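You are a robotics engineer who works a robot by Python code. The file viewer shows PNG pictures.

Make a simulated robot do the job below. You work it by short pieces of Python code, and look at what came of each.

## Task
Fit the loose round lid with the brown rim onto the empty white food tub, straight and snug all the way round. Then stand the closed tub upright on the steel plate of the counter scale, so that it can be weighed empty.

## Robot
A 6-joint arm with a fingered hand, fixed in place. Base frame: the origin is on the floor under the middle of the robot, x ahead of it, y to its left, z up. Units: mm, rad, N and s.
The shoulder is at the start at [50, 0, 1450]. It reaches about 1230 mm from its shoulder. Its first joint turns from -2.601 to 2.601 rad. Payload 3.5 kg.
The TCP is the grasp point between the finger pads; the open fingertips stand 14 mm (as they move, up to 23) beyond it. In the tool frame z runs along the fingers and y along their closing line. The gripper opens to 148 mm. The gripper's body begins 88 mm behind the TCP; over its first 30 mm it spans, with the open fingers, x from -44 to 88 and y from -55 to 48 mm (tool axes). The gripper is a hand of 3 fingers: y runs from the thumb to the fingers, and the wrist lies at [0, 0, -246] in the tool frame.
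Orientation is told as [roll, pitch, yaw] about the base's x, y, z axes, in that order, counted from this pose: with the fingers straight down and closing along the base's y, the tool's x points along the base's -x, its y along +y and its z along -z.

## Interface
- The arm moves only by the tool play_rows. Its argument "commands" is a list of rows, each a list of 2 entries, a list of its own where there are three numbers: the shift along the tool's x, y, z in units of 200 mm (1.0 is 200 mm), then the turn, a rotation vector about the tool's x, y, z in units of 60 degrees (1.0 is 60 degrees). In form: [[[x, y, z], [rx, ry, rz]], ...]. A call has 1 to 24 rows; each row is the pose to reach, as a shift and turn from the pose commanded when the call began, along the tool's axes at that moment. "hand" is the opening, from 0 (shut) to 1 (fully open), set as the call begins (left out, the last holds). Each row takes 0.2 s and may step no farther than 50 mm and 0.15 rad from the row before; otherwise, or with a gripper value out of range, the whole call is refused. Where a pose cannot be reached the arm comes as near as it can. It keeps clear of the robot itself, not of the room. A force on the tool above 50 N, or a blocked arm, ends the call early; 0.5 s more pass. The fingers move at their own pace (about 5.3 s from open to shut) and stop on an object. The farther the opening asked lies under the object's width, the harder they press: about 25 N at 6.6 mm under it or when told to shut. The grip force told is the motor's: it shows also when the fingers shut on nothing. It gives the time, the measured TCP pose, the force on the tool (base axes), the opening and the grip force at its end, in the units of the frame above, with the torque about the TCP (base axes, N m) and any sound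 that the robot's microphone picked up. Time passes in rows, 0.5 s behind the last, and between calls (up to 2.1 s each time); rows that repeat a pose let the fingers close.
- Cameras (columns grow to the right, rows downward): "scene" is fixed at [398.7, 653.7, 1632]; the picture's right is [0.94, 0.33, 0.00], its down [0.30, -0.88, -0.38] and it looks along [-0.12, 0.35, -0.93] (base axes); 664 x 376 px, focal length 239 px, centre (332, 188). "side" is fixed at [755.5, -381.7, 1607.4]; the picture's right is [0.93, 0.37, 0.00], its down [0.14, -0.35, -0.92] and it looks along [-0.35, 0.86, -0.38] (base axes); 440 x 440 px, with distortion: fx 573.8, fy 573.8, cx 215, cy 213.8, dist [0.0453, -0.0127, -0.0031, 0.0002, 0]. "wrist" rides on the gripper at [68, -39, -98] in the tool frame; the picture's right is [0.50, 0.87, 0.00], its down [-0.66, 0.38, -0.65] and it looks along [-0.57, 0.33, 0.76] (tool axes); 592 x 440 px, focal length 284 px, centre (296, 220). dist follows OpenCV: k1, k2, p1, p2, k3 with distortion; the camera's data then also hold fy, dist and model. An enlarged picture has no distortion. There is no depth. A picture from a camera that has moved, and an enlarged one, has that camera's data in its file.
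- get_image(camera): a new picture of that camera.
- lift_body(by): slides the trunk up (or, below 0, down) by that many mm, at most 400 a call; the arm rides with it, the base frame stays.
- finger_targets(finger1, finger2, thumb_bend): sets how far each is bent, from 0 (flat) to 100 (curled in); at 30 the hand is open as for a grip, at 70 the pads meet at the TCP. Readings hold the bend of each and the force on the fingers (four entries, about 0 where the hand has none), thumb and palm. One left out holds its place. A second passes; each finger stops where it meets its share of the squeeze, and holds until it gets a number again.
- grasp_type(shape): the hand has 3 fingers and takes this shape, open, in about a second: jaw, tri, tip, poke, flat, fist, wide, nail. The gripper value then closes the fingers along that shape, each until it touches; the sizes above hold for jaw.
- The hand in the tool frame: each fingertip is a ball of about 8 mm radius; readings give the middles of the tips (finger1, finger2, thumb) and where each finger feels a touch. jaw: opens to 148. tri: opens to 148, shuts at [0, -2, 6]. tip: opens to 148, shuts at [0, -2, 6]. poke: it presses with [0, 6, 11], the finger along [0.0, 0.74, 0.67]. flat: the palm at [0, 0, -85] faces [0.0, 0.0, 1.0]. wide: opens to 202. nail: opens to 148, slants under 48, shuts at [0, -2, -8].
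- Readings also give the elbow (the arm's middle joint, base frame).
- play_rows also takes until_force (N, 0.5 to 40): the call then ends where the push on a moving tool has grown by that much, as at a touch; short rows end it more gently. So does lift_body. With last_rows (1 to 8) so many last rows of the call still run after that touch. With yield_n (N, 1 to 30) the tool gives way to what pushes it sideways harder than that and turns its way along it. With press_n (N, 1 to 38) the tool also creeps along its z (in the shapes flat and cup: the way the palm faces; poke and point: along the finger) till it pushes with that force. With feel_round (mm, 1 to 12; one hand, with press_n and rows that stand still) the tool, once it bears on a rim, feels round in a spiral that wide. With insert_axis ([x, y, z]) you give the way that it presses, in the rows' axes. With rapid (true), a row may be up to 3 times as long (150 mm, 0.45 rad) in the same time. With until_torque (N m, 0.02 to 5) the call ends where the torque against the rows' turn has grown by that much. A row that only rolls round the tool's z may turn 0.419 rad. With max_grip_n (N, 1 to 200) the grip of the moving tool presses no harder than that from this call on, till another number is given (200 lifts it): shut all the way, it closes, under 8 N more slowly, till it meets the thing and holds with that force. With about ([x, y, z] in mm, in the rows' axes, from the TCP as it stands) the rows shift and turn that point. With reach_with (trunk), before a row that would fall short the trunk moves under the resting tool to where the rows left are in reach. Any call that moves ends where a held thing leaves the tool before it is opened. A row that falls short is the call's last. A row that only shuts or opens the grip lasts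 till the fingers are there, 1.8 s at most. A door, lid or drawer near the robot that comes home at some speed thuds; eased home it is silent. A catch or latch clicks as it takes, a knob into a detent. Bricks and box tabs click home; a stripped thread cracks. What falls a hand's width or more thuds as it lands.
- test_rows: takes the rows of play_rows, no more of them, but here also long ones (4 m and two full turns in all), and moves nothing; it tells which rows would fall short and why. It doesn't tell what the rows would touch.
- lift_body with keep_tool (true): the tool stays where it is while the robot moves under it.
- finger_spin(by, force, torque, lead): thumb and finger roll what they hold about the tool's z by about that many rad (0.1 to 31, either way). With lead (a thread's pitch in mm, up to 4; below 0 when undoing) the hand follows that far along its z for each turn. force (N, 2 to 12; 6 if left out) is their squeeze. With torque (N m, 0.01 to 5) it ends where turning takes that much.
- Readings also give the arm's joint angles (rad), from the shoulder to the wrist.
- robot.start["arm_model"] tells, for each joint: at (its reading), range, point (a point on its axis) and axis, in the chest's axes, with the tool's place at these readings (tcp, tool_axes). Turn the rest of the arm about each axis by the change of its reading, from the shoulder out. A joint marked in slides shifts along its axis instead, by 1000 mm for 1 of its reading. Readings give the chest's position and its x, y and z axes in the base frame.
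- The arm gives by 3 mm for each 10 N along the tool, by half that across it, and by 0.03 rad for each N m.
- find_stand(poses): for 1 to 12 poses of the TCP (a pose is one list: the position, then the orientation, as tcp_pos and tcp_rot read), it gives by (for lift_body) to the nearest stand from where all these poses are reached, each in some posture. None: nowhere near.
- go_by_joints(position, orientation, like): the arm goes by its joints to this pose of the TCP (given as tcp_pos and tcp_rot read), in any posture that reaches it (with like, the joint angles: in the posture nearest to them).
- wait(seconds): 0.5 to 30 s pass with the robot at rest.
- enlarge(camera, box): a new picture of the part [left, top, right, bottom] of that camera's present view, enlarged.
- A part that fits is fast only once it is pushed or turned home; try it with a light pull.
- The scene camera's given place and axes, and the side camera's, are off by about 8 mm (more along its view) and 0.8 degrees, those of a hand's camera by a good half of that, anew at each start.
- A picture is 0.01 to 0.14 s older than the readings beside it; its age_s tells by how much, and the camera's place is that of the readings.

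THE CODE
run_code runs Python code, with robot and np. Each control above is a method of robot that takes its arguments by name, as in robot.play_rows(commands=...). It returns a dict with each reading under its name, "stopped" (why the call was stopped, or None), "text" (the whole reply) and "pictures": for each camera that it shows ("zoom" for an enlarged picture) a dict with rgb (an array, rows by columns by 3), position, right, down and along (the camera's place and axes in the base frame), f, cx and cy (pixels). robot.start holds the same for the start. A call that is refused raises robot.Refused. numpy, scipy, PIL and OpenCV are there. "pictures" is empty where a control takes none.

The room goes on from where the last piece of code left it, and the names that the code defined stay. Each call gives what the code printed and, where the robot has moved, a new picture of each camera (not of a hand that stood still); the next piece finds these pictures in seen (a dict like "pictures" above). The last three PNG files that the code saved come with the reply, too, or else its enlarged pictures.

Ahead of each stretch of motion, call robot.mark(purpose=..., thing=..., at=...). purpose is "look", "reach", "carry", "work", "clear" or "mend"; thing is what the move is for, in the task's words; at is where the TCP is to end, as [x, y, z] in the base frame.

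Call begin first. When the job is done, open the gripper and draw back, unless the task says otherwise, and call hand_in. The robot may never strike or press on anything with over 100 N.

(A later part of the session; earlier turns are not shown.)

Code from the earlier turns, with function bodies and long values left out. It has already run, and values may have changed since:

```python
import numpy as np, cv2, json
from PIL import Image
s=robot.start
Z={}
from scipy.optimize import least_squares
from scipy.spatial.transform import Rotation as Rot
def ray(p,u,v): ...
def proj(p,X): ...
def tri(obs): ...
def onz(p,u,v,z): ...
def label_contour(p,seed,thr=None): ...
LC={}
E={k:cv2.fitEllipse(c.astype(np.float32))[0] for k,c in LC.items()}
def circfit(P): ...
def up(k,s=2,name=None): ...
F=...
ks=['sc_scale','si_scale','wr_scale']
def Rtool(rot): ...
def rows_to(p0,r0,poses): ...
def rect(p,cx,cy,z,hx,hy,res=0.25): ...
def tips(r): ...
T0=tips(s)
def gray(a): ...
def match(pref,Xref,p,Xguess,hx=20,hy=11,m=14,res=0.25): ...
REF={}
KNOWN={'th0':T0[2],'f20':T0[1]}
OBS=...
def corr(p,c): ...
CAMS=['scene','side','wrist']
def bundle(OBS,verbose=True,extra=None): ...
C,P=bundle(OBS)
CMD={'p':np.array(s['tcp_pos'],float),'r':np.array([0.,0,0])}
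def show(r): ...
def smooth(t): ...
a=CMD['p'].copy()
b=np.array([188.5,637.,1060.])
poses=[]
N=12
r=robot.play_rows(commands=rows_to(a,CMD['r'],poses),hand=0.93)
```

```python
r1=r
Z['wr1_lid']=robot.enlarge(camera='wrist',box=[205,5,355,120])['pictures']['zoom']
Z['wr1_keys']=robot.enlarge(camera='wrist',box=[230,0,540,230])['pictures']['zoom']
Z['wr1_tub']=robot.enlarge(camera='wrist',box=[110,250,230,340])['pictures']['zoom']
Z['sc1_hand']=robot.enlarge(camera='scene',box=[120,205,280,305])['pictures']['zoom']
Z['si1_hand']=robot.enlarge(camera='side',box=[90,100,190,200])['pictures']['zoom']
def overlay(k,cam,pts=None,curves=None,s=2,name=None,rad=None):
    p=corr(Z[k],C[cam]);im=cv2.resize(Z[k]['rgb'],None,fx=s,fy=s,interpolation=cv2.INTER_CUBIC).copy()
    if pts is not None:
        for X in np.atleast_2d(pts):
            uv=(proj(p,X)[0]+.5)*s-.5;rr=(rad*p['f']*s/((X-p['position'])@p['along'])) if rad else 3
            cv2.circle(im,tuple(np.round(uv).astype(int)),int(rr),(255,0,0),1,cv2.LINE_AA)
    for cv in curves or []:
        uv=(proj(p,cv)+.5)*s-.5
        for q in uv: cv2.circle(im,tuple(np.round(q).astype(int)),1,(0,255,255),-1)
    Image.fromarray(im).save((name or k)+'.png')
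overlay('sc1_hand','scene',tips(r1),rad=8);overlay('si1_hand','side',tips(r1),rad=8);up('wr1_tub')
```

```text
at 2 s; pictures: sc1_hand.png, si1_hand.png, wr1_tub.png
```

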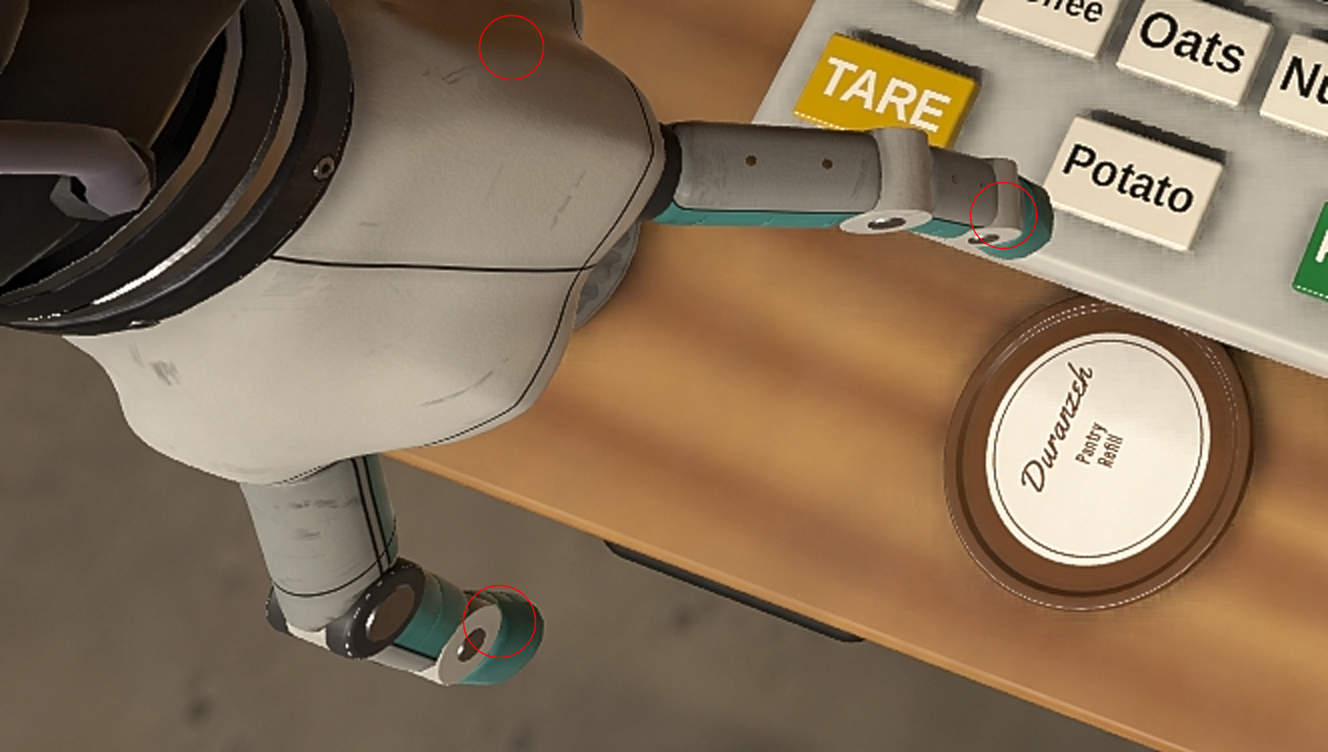

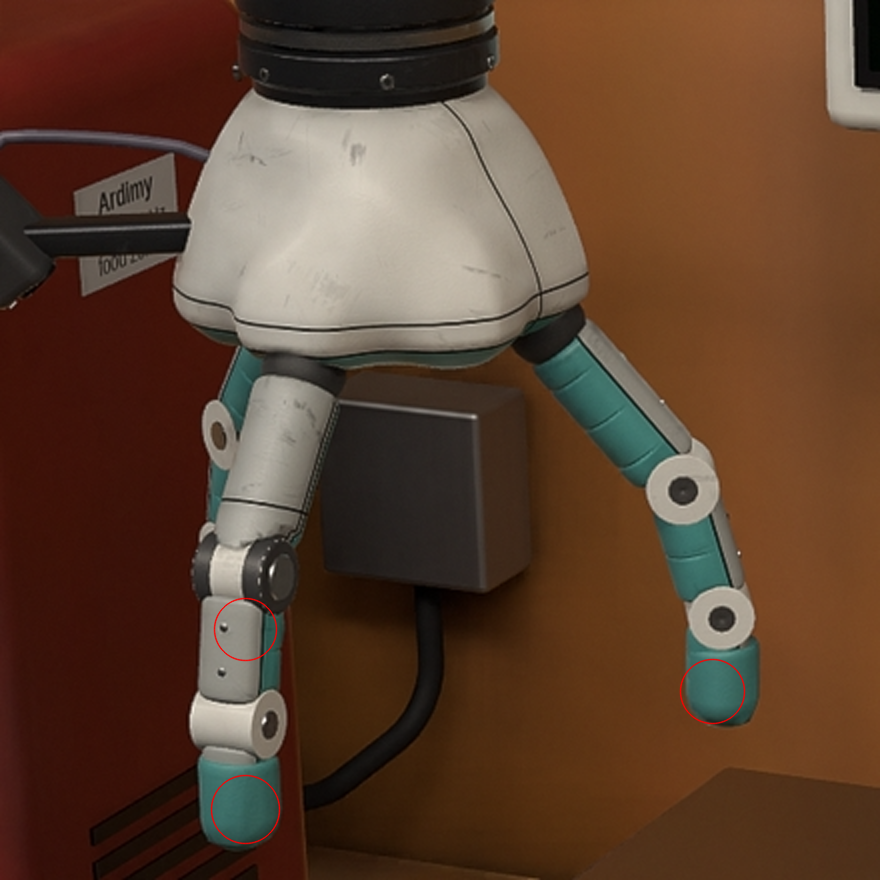

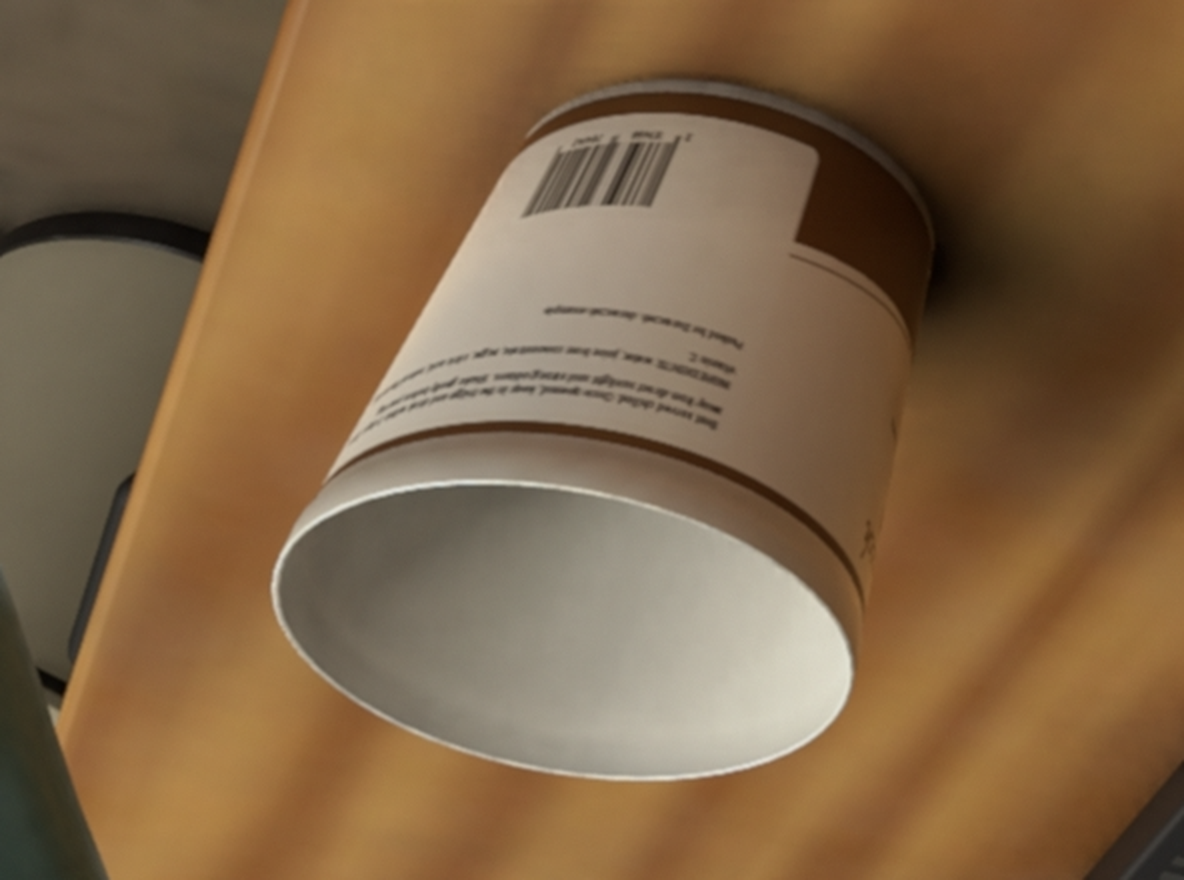

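```python
from scipy.ndimage import map_coordinates, gaussian_filter1d
def circ(cx,cy,z,r,n=180,a0=0,a1=2*np.pi):
    t=np.linspace(a0,a1,n,endpoint=False);return np.c_[cx+r*np.cos(t),cy+r*np.sin(t),np.full(n,z)]
def edge_fit(p,c,z,mode='ridge',w=5,it=3,arc=(0,2*np.pi),ch=2,sg=1.2,fixr=None,keep=None):
    g=p['rgb'][...,ch].astype(float);c=np.array(c[:3],float)
    for k in range(it):
        uv=proj(p,circ(c[0],c[1],z,c[2],180,*arc));uv2=proj(p,circ(c[0],c[1],z,c[2]+.1,180,*arc))
        t=np.gradient(uv,axis=0);n=np.c_[t[:,1],-t[:,0]];n/=np.linalg.norm(n,axis=1)[:,None];n*=np.sign(((uv2-uv)*n).sum(1))[:,None]
        ww=w if k==0 else max(2,w/2);ss=np.arange(-ww-4,ww+4.01,.1)
        Q=uv[:,None]+ss[None,:,None]*n[:,None]
        pr=map_coordinates(g,[Q[...,1],Q[...,0]],order=1,mode='nearest')
        d={'ridge':lambda:-gaussian_filter1d(pr,sg*10,axis=1,order=2,truncate=6),'fall':lambda:-gaussian_filter1d(pr,sg*10,axis=1,order=1),'rise':lambda:gaussian_filter1d(pr,sg*10,axis=1,order=1)}[mode]()
        d[:,np.abs(ss)>ww]=-1e9;j=d.argmax(1);q=Q[np.arange(len(j)),j];st=d.max(1)
        ok=(q[:,0]>2)&(q[:,1]>2)&(q[:,0]<g.shape[1]-3)&(q[:,1]<g.shape[0]-3)&(st>0.25*np.median(st))
        if keep is not None: ok&=keep(q)
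        X=np.array([onz(p,u,v,z) for u,v in q[ok]])
        fn=lambda x:np.hypot(X[:,0]-x[0],X[:,1]-x[1])-(fixr or x[2])
        so=least_squares(fn,c,loss='cauchy',f_scale=.25);c=so.x
        if fixr:c[2]=fixr
    return c,float(np.median(np.abs(so.fun))),q[ok]
init={'sc_tub':[(330,78),(447,210),(360,309),(245,175),(290,88),(272,265)],
'si_tub':[(88,105),(200,48),(364,135),(250,186),(130,158),(320,79)],
'wr1_tub':[(137,295),(240,241),(426,338),(320,389),(180,353),(370,274)]}
camof=lambda k:{'sc':'scene','si':'side','wr':'wrist'}[k[:2]]
OBS=[o for o in OBS if o[0] not in KNOWN]
for k,pts in init.items():
    p=corr(Z[k],C[camof(k)]);c=circfit(np.array([onz(p,u,v,1008) for u,v in pts]))
    c,e,_=edge_fit(p,c,1008);print(k,c.round(2),e)
    OBS.append(('tub',camof(k),Z[k],*proj(p,[c[0],c[1],1008])[0],1.0))
def add_wrist(klid,kkeys,keys):
    p=corr(Z[klid],C['wrist']);c,e,_=edge_fit(p,[*P['lid'][:2],42.3],P['lid'][2],'fall',w=12,sg=2);print(klid,c.round(2),e)
    OBS.append(('lid','wrist',Z[klid],*proj(p,[c[0],c[1],P['lid'][2]])[0],1.2))
    p=corr(Z[kkeys],C['wrist']);pr=corr(Z['sc_keys'],C['scene'])
    for n in keys:
        o=[o for o in OBS if o[0]==n and o[1]=='scene'][0];Xr=onz(pr,o[3],o[4],P[n][2])
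        uv,mx=match(pr,Xr,p,Xr,m=6);print(n,round(mx,2))
        if mx>.75: OBS.append((n,'wrist',Z[kkeys],*uv,.8))
add_wrist('wr1_lid','wr1_keys',('print','potato','beans','fruit','oats'))
def vis(r):
    f=np.array(r['fingertips'],float);f[:,:2]*=(1+2/np.linalg.norm(f[:,:2],axis=1))[:,None];return np.array(r['tcp_pos'])+f@Rtool(r['tcp_rot']).T
KNOWN={'th0':vis(s)[2],'f20':vis(s)[1],'th1':vis(r1)[2],'f21':vis(r1)[1]}
OBS+= [('th0','side',Z['si_hand'],111,390,4),('f20','side',Z['si_hand'],344.5,338.5,4),('th0','scene',Z['sc_hand'],281,311,4),('f20','scene',Z['sc_hand'],483,166,4),
 ('th1','side',Z['si1_hand'],120,405.5,4),('f21','side',Z['si1_hand'],361,346,4),('th1','scene',Z['sc1_hand'],249,319,4),('f21','scene',Z['sc1_hand'],506,108.5,4)]
C,P=bundle(OBS)
```

```text
sc_tub [654.79 650.52  53.9 ] 0.09689939921231172
si_tub [658.34 644.76  54.12] 0.07361099056934961
wr1_tub [650.81 650.18  53.77] 0.11789170856241071
wr1_lid [189.89 643.44  42.27] 0.027725230183740734
print 0.96
potato 0.99
beans 0.98
fruit 0.98
oats 0.98
chi2 76.15210341099888 72
scene [ 8.4 -1.6  9.9] [-0.26  0.42  0.22]
side [11.   0.1  0.2] [-0.11  0.13 -0.03]
wrist [1.  1.5 0.9] [ 0.01  0.61 -0.25]
beans [ 61.5 787.4 964.4] [1.4 1.4 1.4]
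fruit [297.  788.2 964.8] [1.2 1.5 1.4]
lid [189.8 641.8 902.8] [1.3 1.4 1.5]
oats [179.5 788.3 964.8] [1.2 1.4 1.4]
plateBL [  40.3 1085.  1018.6] [2.8 3.5 1.9]
plateBR [ 410.2 1088.2 1018.6] [2.1 3.  1.9]
plateFL [  43.4  834.6 1018.6] [1.5 1.7 1.9]
plateFR [ 413.2  838.3 1018.6] [1.8 2.  1.9]
potato [178.4 732.7 964.8] [1.2 1.3 1.4]
print [280.7 732.2 964.8] [1.2 1.4 1.4]
tare [ 79.  731.6 964.7] [1.3 1.3 1.4]
tub [ 659.9  654.8 1003.5] [1.8 1.7 1.7]
at 2 s; pictures: none, as the robot has not moved
```

```python
robot.mark(purpose='reach',thing='round lid with the brown rim',at=[190,638,911])
r=robot.lift_body(by=-200);show(r);r2=r
Z['wr2_lid']=robot.enlarge(camera='wrist',box=[160,0,420,195])['pictures']['zoom']
Z['wr2_keys']=robot.enlarge(camera='wrist',box=[250,100,592,357])['pictures']['zoom']
Z['wr2_tub']=robot.enlarge(camera='wrist',box=[90,340,230,440])['pictures']['zoom']
Z['sc2_hand']=robot.enlarge(camera='scene',box=[170,220,300,310])['pictures']['zoom']
Z['si2_hand']=robot.enlarge(camera='side',box=[90,200,220,330])['pictures']['zoom']
overlay('sc2_hand','scene',vis(r),rad=9);overlay('si2_hand','side',vis(r),rad=9);overlay('wr2_lid','wrist',curves=[circ(*P['lid'],42.3),circ(*P['lid'][:2],P['lid'][2]+2,58)])
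```

```text
clock: 4.5
tcp_pos: [170.2, 650.5, 1003.5]
tcp_rot: [0.001, 0.001, 0.0]
wrist_force: [-0.5, 0.5, 0.1]
ft_torque: [-0.02, 0.04, -0.01]
gripper_width: 135.6
grip_force: 0.0
shape: jaw
bend: [33.0, 33.0, 34.0]
finger forces: [0.1, 0.0, 0.0, 0.0, 0.0, 0.1]
fingertips: [[66.7, 37.7, 5.9], [-65.0, 38.2, 6.2], [-0.3, -76.3, 6.6]]
joint angles: [-1.389, 0.0, 0.096, 0.126, 0.0, -1.571, -0.182]
elbow: [150.6, 553.0, 1249.3]
trunk travel left (down, up): [-765.0, 205.0]
chest position: [-0.3, -0.8, 1249.4]
chest axes: [[1.0, 0.0, 0.0], [0.0, 1.0, -0.0001], [0.0, 0.0001, 1.0]]
at 4 s; pictures: scene, wrist, side, sc2_hand.png, si2_hand.png, wr2_lid.png
```

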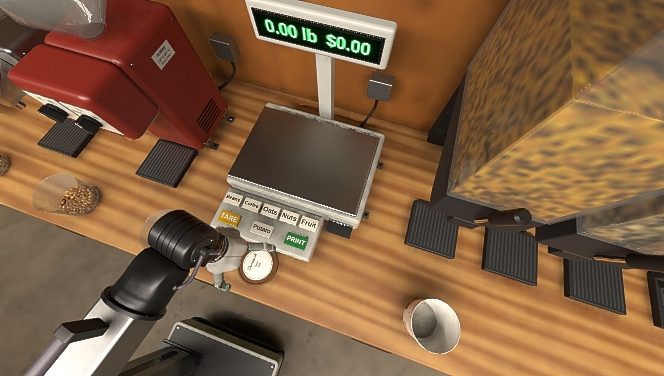

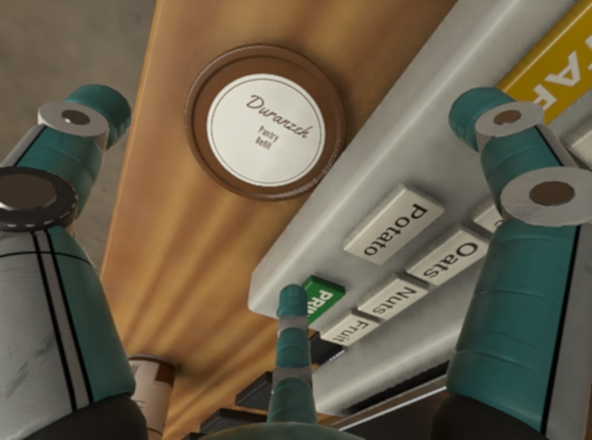

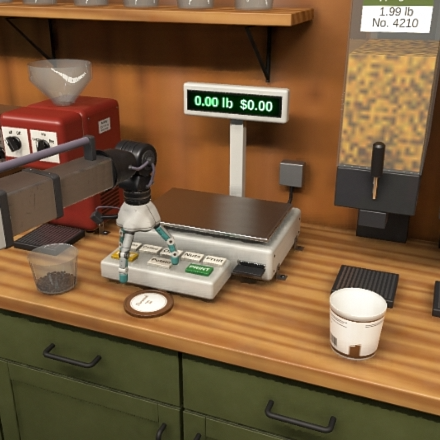

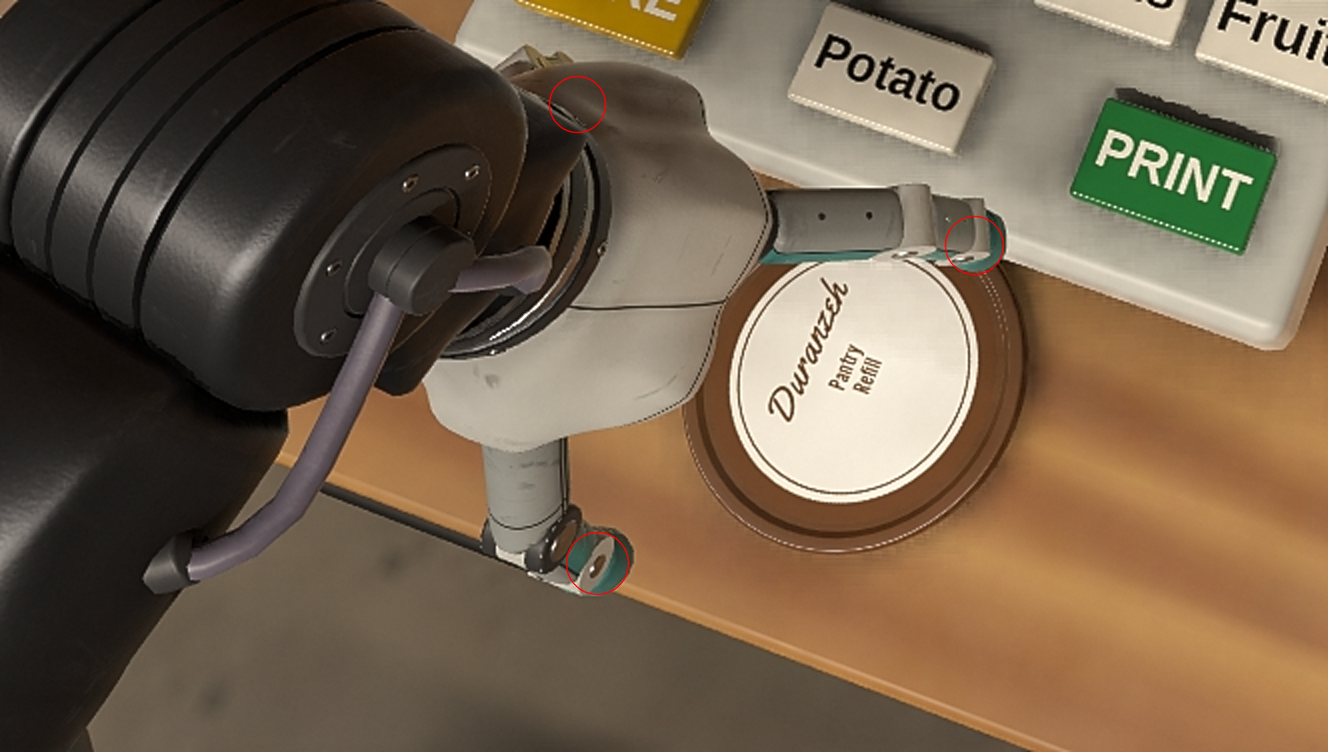

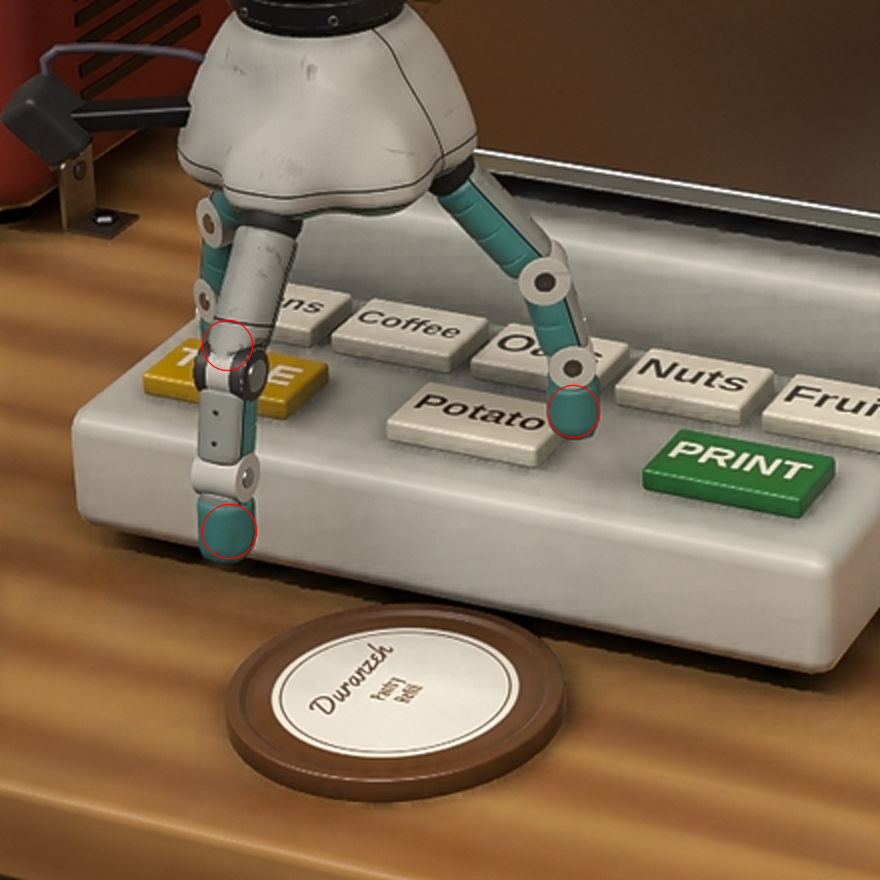

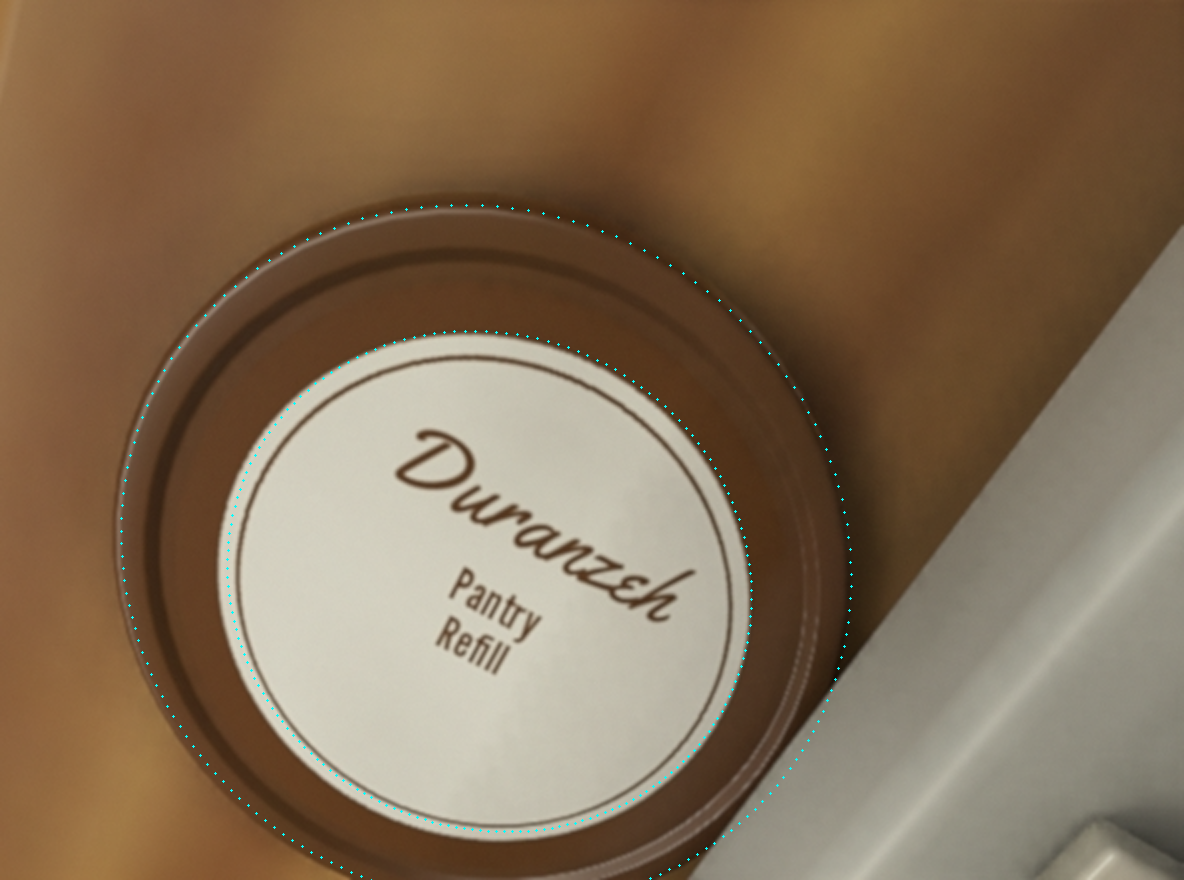

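```python
add_wrist('wr2_lid','wr2_keys',('potato','oats','fruit'))
OBS=[(o if o[2] is not Z['wr2_lid'] and o[2] is not Z['wr2_keys'] else o[:5]+(2.0,)) for o in OBS]
C,P=bundle(OBS)
cz=lambda k:corr(Z[k],C[camof(k)])
for z in (902,904,906,908):
    print(z,[edge_fit(cz(k),[*P['lid'][:2],42.3],z,'fall',w=12,sg=2)[0].round(2) for k in ('wr_lid','wr1_lid','wr2_lid','sc_lid','si_lid')])
for z in (910,915,920):
    print('face',z,onz(cz('wr2_lid'),1184/2,226/2,z).round(1),onz(cz('wr2_lid'),700/2,870/2,z).round(1),onz(cz('sc_scale'),716/2,717/2,z).round(1),onz(cz('si_lid'),250,147.5,z).round(1))
print('edge',onz(cz('sc1_hand'),870/2,640/2,897).round(1),onz(cz('sc1_hand'),450/2,477/2,897).round(1))
lx,ly,lz=P['lid']
overlay('si_lid','side',curves=[circ(lx,ly,lz,42.3),circ(lx,ly,lz+2,58),circ(lx,ly,lz-8,58,90,np.pi,2*np.pi+.5)],s=3)
```

```text
wr2_lid [191.32 641.5   43.04] 0.03244357330440195
potato 0.95
oats 0.97
fruit 0.97
chi2 84.58341766007294 80
scene [ 7.2 -1.7  9.8] [-0.27  0.54  0.16]
side [10.7 -0.4  1.6] [-0.11  0.15 -0.13]
wrist [1.6 0.7 1.6] [-0.17  0.48 -0.32]
beans [ 62.6 786.9 965.1] [1.3 1.4 1.4]
fruit [297.5 788.  965.5] [1.2 1.4 1.4]
lid [190.5 641.9 903.4] [1.2 1.3 1.4]
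oats [180.1 788.  965.5] [1.2 1.4 1.4]
plateBL [  41.1 1084.  1019.3] [2.7 3.5 1.9]
plateBR [ 410.4 1087.8 1019.3] [2.  2.9 1.8]
plateFL [  44.1  834.  1019.3] [1.5 1.7 1.8]
plateFR [ 413.4  838.1 1019.4] [1.8 2.  1.8]
potato [179.  732.5 965.5] [1.2 1.3 1.4]
print [281.1 732.1 965.5] [1.2 1.3 1.4]
tare [ 79.8 731.5 965.3] [1.3 1.3 1.3]
tub [ 659.9  654.7 1005. ] [1.7 1.6 1.6]
902 [array([191.22, 641.91,  42.5 ]), array([190.88, 642.12,  42.57]), array([191.73, 641.76,  43.08]), array([190.11, 641.94,  42.49]), array([189.26, 643.62,  42.62])]
904 [array([190.34, 642.08,  42.28]), array([190.44, 641.98,  42.35]), array([190.82, 641.47,  42.65]), array([190.71, 641.99,  42.38]), array([190.89, 640.73,  42.5 ])]
906 [array([189.46, 642.26,  42.07]), array([189.99, 641.84,  42.14]), array([189.91, 641.19,  42.21]), array([191.3 , 642.04,  42.26]), array([192.53, 637.83,  42.38])]
908 [array([188.57, 642.43,  41.86]), array([189.54, 641.7 ,  41.92]), array([189.  , 640.9 ,  41.78]), array([191.89, 642.1 ,  42.14]), array([194.16, 634.94,  42.26])]
face 910 [ 93.6 694.3 910. ] [211.3 695.9 910. ] [323.8 694.7 910. ] [178.5 700.5 910. ]
face 915 [ 93.8 692.2 915. ] [208.4 693.7 915. ] [324.4 694.5 915. ] [182.7 692.8 915. ]
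face 920 [ 94.  690.1 920. ] [205.5 691.5 920. ] [324.9 694.3 920. ] [186.9 685.1 920. ]
edge [138.6 552.  897. ] [-40.  551.6 897. ]
at 4 s; pictures: si_lid.png
```

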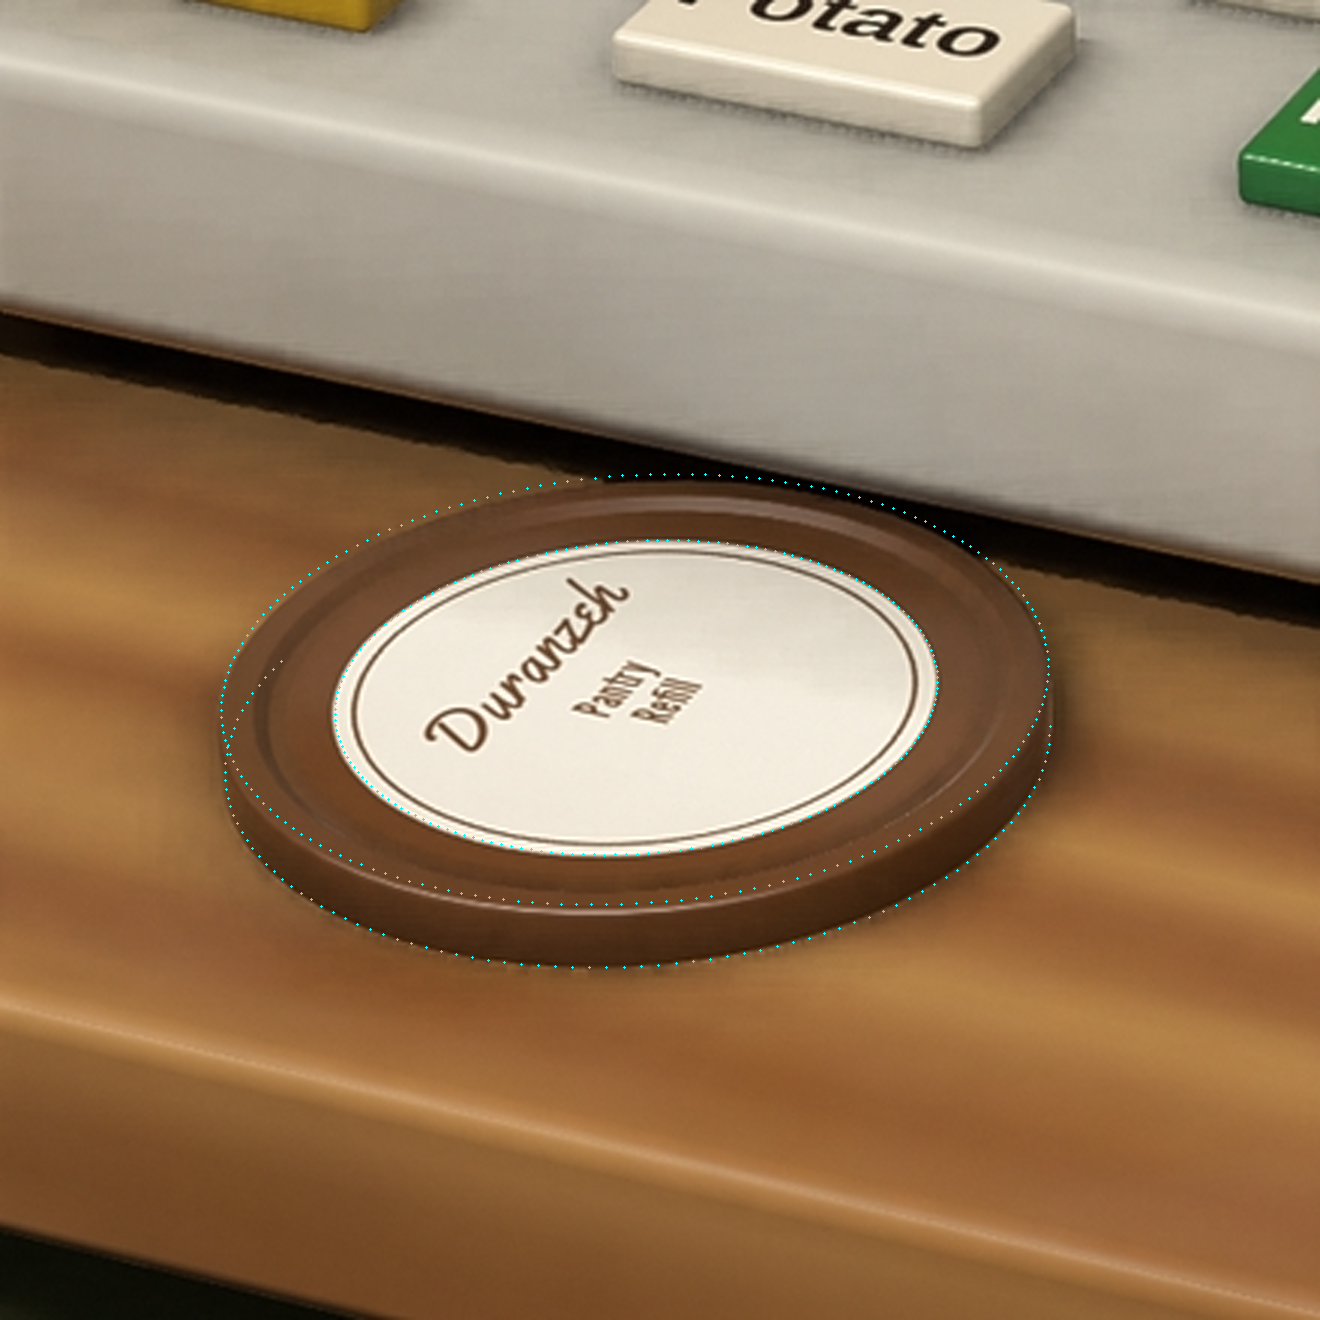

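```python
def level(dx,dy,n=None,dyaw=0,yaw0=0,**kw):
    d=np.hypot(dx,dy);n=n or max(1,int(np.ceil(d/30)))
    poses=[([dx*smooth(i/n),dy*smooth(i/n),0],[0,0,yaw0+dyaw*smooth(i/n)]) for i in range(1,n+1)]
    return robot.play_rows(commands=rows_to([0,0,0],[0,0,yaw0],poses),**kw)
def brief(r):
    print(' | '.join(l for l in r['text'].split('\n') if not l.startswith(('elbow','chest','shape','joints allow'))));print()
robot.mark(purpose='reach',thing='round lid with the brown rim',at=[190.3,637.5,911])
r=level(190.3-169.6,637.5-650.65,n=2);brief(r)
if np.hypot(r['tcp_pos'][0]-190.3,r['tcp_pos'][1]-637.5)<2.2:
    r=robot.lift_body(by=-85);brief(r)
    r=robot.lift_body(by=-9,until_force=1.5);brief(r)
Z['si3']=robot.enlarge(camera='side',box=[105,245,195,335])['pictures']['zoom']
overlay('si3','side',tips(r),rad=8)
```

```text
clock: 5.2 | tcp_pos: [189.6, 635.1, 1004.7] | tcp_rot: [0.001, 0.002, 0.0] | wrist_force: [0.4, 0.1, 0.2] | ft_torque: [0.01, 0.0, 0.02] | gripper_width: 135.6 | grip_force: 0.1 | bend: [33.0, 33.0, 34.0] | finger forces: [0.0, 0.1, 0.0, 0.0, 0.0, 0.0] | fingertips: [[66.7, 37.7, 5.9], [-65.0, 38.2, 6.2], [-0.3, -76.3, 6.6]] | joint angles: [-1.354, 0.0, 0.091, 0.12, 0.002, -1.571, -0.216] | trunk travel left (down, up): [-765.0, 205.0]
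at 5 s; pictures: scene, wrist, side, si3.png
```

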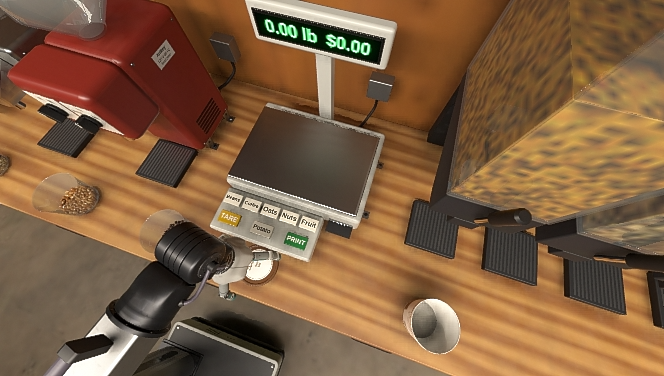

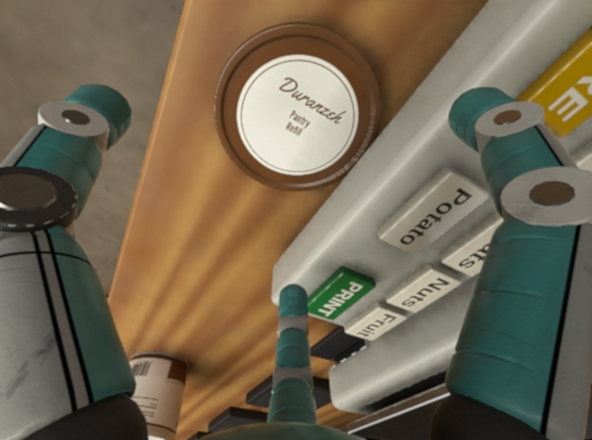

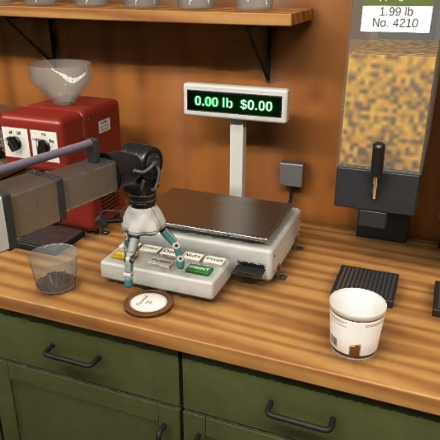

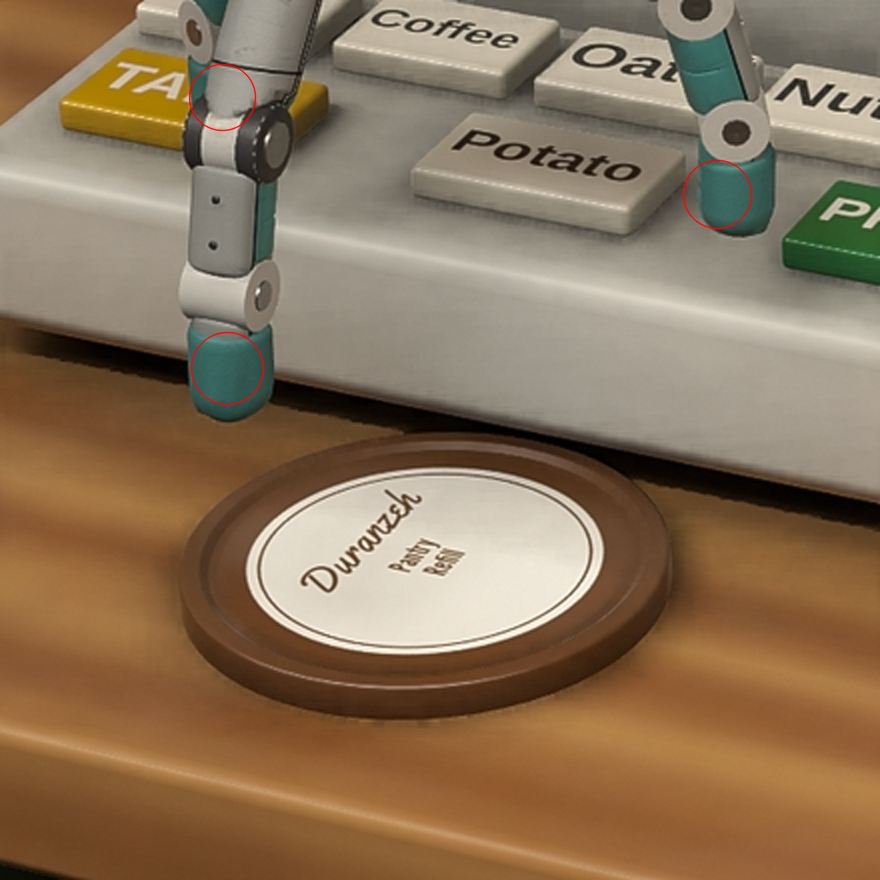

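```python
Z['wr3_lid']=robot.enlarge(camera='wrist',box=[160,0,420,195])['pictures']['zoom']
c=edge_fit(cz('wr3_lid'),[*P['lid'][:2],42.3],905.5,'fall',w=14,sg=2)[0];print(c,c[:2]-r['tcp_pos'][:2])
assert np.linalg.norm(c[:2]-r['tcp_pos'][:2]-[0,5])<3.5
r=robot.lift_body(by=-85);brief(r)
r=robot.lift_body(by=-10,until_force=1.5);brief(r)
Z['si3']=robot.enlarge(camera='side',box=[105,245,195,335])['pictures']['zoom']
overlay('si3','side',tips(r),rad=8)
```

```text
[189.39506868 641.72887782  42.09453895] [-0.20493132  6.62887782]
clock: 6.7 | tcp_pos: [189.5, 636.8, 919.8] | tcp_rot: [0.001, 0.001, 0.0] | wrist_force: [0.0, -0.3, 1.0] | ft_torque: [-0.01, -0.04, 0.03] | gripper_width: 135.6 | grip_force: 0.1 | bend: [33.0, 33.0, 34.0] | finger forces: [0.0, 0.1, 0.0, 0.0, 0.0, 0.0] | fingertips: [[66.7, 37.7, 5.9], [-65.0, 38.2, 6.2], [-0.3, -76.3, 6.6]] | joint angles: [-1.354, 0.0, 0.093, 0.12, 0.0, -1.571, -0.216] | trunk travel left (down, up): [-680.0, 290.0]

clock: 8.0 | tcp_pos: [190.1, 635.9, 912.6] | tcp_rot: [0.003, -0.001, 0.001] | wrist_force: [0.1, -0.4, 8.8] | ft_torque: [0.2, 0.0, 0.01] | gripper_width: 137.3 | grip_force: 0.0 | bend: [33.0, 33.0, 33.0] | finger forces: [3.6, 3.6, 0.1, 0.0, 1.6, 0.0] | fingertips: [[66.2, 38.4, 5.8], [-67.3, 38.8, 6.8], [-0.3, -76.3, 6.6]] | touch: [[71.9, 39.5, 13.3], [-71.2, 38.9, 13.0], [0.0, -79.8, 12.9]] | joint angles: [-1.354, 0.0, 0.091, 0.12, 0.0, -1.569, -0.216] | trunk travel left (down, up): [-674.0, 296.0] | stopped: the force on the tool changed by as much as was asked; the commanded pose is now the measured one
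at 8 s; pictures: scene, wrist, side, si3.png
```

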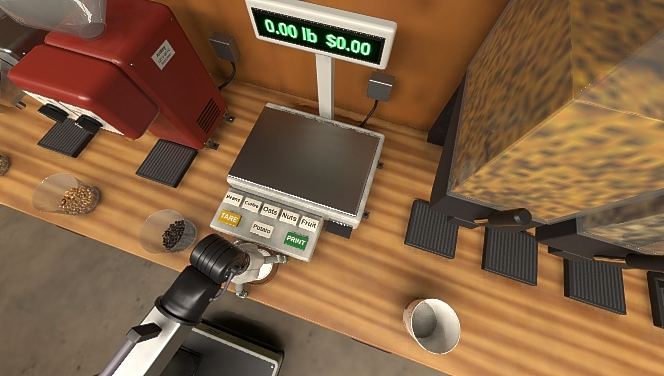

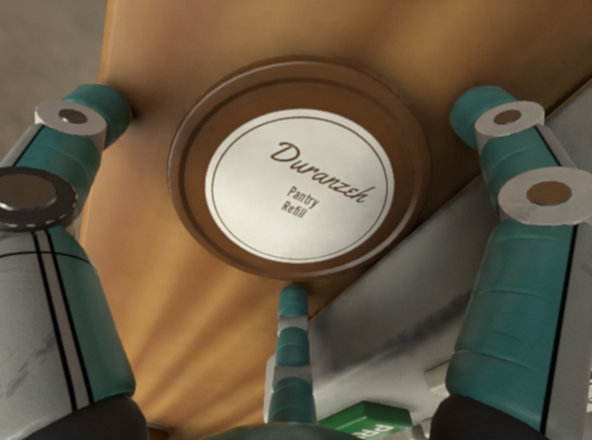

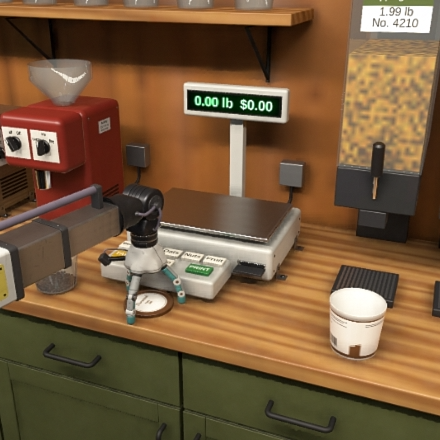

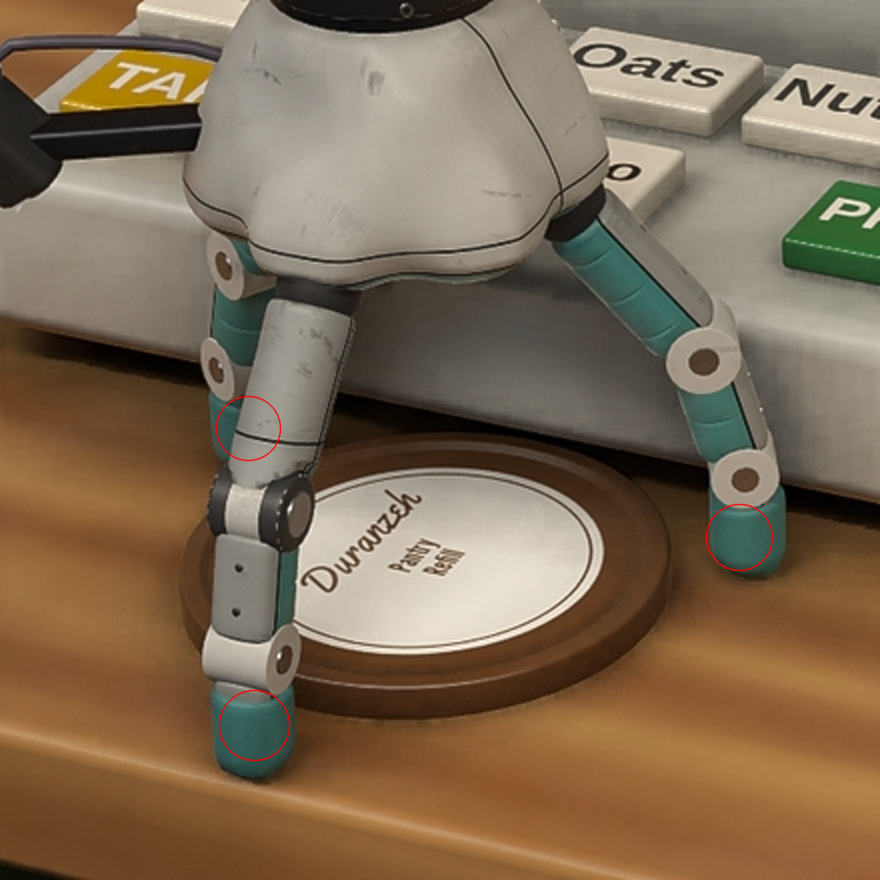

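```python
robot.mark(purpose='reach',thing='round lid with the brown rim',at=[190,636,913.5])
r=robot.lift_body(by=1.0);brief(r)
HOLD=[[0,0,0],[0,0,0]]
if r['wrist_force'][2]<6:
    r=robot.play_rows(commands=[HOLD]*2,hand=0.70,max_grip_n=14);brief(r)
Z['si3']=robot.enlarge(camera='side',box=[105,245,195,335])['pictures']['zoom']
overlay('si3','side',tips(r),rad=8)
```

```text
clock: 8.5 | tcp_pos: [189.7, 635.7, 913.3] | tcp_rot: [0.001, 0.0, 0.0] | wrist_force: [-0.1, -0.4, 1.7] | ft_torque: [-0.01, 0.0, 0.05] | gripper_width: 139.0 | grip_force: 0.1 | bend: [33.0, 33.0, 32.0] | finger forces: [0.3, 0.3, 0.1, 0.0, 0.4, 0.1] | fingertips: [[66.3, 38.6, 6.0], [-65.6, 37.4, 5.5], [-0.3, -76.3, 6.6]] | touch: [-, -, [0.7, -77.3, 13.3]] | joint angles: [-1.354, 0.0, 0.091, 0.12, 0.0, -1.571, -0.216] | trunk travel left (down, up): [-675.0, 295.0]

clock: 9.9 | tcp_pos: [189.5, 636.1, 913.8] | tcp_rot: [0.003, 0.0, 0.0] | wrist_force: [0.3, 1.0, 10.8] | mean force: [0.24, 0.46, 5.51] | ft_torque: [-0.02, 0.02, 0.0] | gripper_width: 111.1 | grip_force: 14.0 | bend: [40.0, 40.0, 39.0] | finger forces: [13.2, 13.4, 0.0, 0.1, 10.3, 0.0] | fingertips: [[55.4, 31.5, 6.0], [-55.3, 30.8, 6.3], [-0.1, -65.0, 6.8]] | touch: [[52.0, 29.6, 8.1], [-53.9, 29.9, 8.4], [0.2, -62.6, 8.0]] | joint angles: [-1.354, 0.0, 0.091, 0.12, 0.0, -1.569, -0.216] | trunk travel left (down, up): [-675.0, 295.0]
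at 10 s; pictures: scene, wrist, side, si3.png
```

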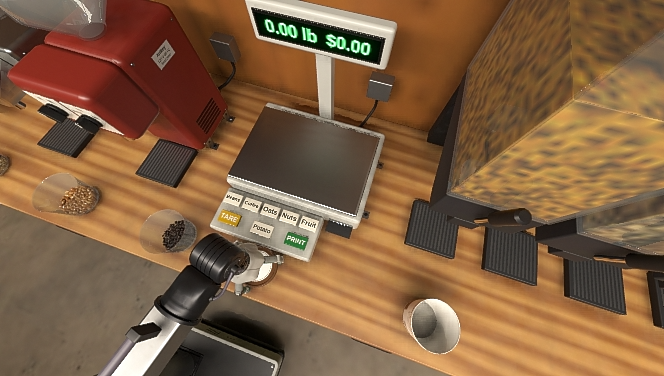

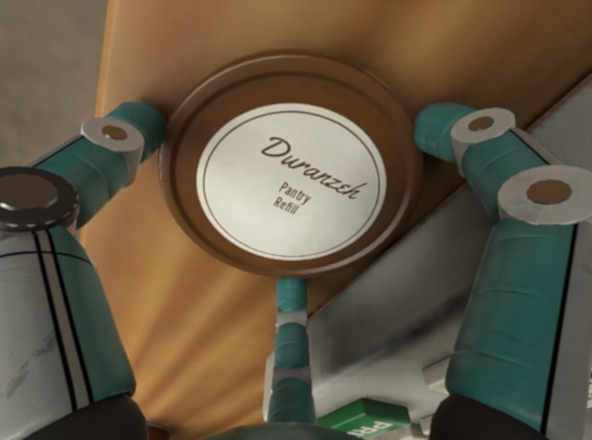

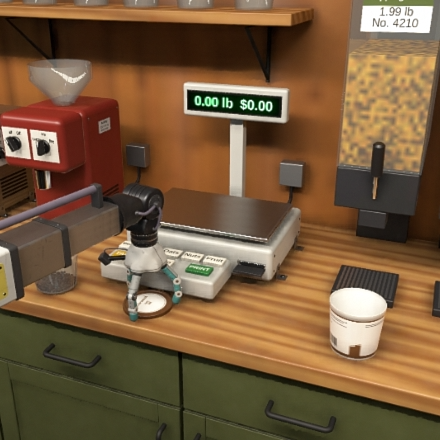

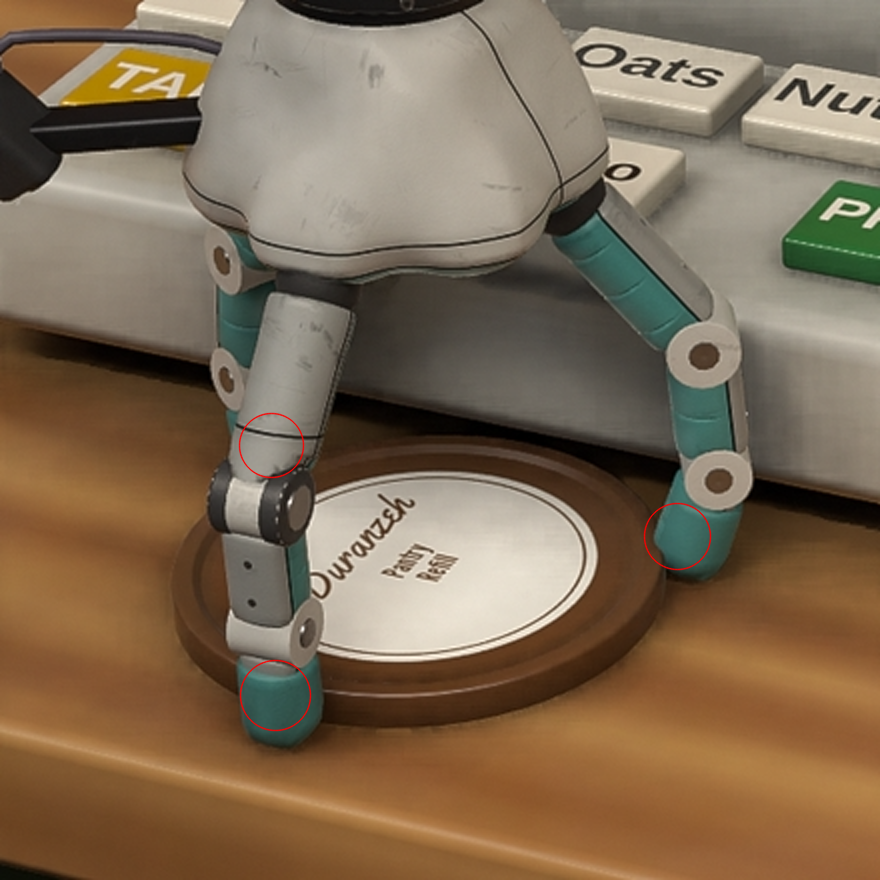

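```python
def lid_pose(key,guess,RL=42.15):
    # pose of the label circle from one picture (known radius)
    p=cz(key);c,e,q=edge_fit(p,[guess[0],guess[1],RL],guess[2],'fall',w=22,sg=2,it=4)
    D=np.array([ray(p,u,v)[1] for u,v in q]);o=p['position']
    def f(x):
        n=np.array([x[3],x[4],1.]);X=o+D*(((x[:3]-o)@n)/(D@n))[:,None];return np.linalg.norm(X-x[:3],axis=1)-RL
    so=least_squares(f,[c[0],c[1],guess[2],0,0],loss='cauchy',f_scale=.1,x_scale=[1,1,1,.02,.02]);return so.x,np.median(np.abs(so.fun))
def lid_in_hand(r,key,dz=-6):
    Z[key]=robot.enlarge(camera='wrist',box=[130,50,460,295])['pictures']['zoom']
    x,e=lid_pose(key,np.array(r['tcp_pos'])+[0,0,dz]);print('lid',x.round(3),'rel',(x[:3]-r['tcp_pos']).round(2),round(e,3));return x
x=lid_in_hand(r,'wr4')
robot.mark(purpose='carry',thing='round lid with the brown rim',at=[659,655,1015])
r=robot.lift_body(by=2.0);brief(r)
r=level(0,-14,n=2);brief(r)
x=lid_in_hand(r,'wr5')
if x[1]+58<688 and min(np.array(r['finger forces'])[[0,1,4]])>4:
    r=robot.lift_body(by=132);brief(r)
    x=lid_in_hand(r,'wr6')
Z['si6']=robot.enlarge(camera='side',box=[100,200,190,290])['pictures']['zoom'];up('si6')
```

```text
lid [ 1.89705e+02  6.38166e+02  9.04845e+02 -3.00000e-03 -9.00000e-03] rel [ 0.21  2.07 -8.96] 0.02
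clock: 10.8 | tcp_pos: [189.7, 636.8, 914.3] | tcp_rot: [-0.001, 0.0, 0.0] | wrist_force: [0.7, -0.3, -0.8] | ft_torque: [-0.04, -0.01, -0.02] | gripper_width: 110.1 | grip_force: 14.1 | bend: [41.0, 40.0, 41.0] | finger forces: [10.9, 11.5, 0.0, 0.0, 9.7, 0.0] | fingertips: [[54.8, 30.3, 6.0], [-55.4, 30.4, 6.6], [-0.1, -65.0, 6.8]] | touch: [[49.3, 26.6, 6.0], [-51.1, 28.3, 5.6], [-1.6, -60.0, 6.3]] | joint angles: [-1.354, 0.0, 0.091, 0.12, 0.0, -1.573, -0.216] | trunk travel left (down, up): [-677.0, 293.0]

clock: 11.6 | tcp_pos: [190.2, 622.5, 916.2] | tcp_rot: [0.001, 0.0, 0.0] | wrist_force: [0.4, 0.0, -0.1] | ft_torque: [0.02, 0.03, 0.01] | gripper_width: 110.0 | grip_force: 14.4 | bend: [41.0, 40.0, 41.0] | finger forces: [10.9, 11.9, 0.1, 0.0, 10.0, 0.0] | fingertips: [[55.4, 29.3, 6.3], [-54.8, 31.5, 6.0], [-0.1, -65.0, 6.8]] | touch: [[50.1, 25.7, 6.2], [-50.6, 27.9, 5.9], [-1.1, -59.6, 5.9]] | joint angles: [-1.349, 0.0, 0.086, 0.113, 0.0, -1.571, -0.222] | trunk travel left (down, up): [-677.0, 293.0]

lid [ 1.90787e+02  6.22967e+02  9.07700e+02 -6.00000e-03 -1.00000e-02] rel [ 0.59  0.47 -8.5 ] 0.019
clock: 13.4 | tcp_pos: [190.5, 622.0, 1048.3] | tcp_rot: [0.001, 0.0, 0.0] | wrist_force: [0.0, 0.7, 0.2] | ft_torque: [-0.01, -0.02, -0.04] | gripper_width: 110.0 | grip_force: 14.1 | bend: [41.0, 40.0, 41.0] | finger forces: [10.6, 12.1, 0.0, 0.0, 10.6, 0.0] | fingertips: [[53.8, 28.6, 6.2], [-55.6, 29.5, 5.4], [-0.1, -65.0, 6.8]] | touch: [[50.3, 25.7, 5.9], [-53.2, 26.8, 6.7], [-1.1, -60.0, 6.1]] | joint angles: [-1.349, 0.0, 0.086, 0.113, 0.0, -1.571, -0.222] | trunk travel left (down, up): [-809.0, 161.0]

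lid [ 1.901650e+02  6.221900e+02  1.040571e+03 -5.000000e-03 -1.100000e-02] rel [-0.33  0.19 -7.73] 0.017
at 13 s; pictures: scene, wrist, side, si6.png
```

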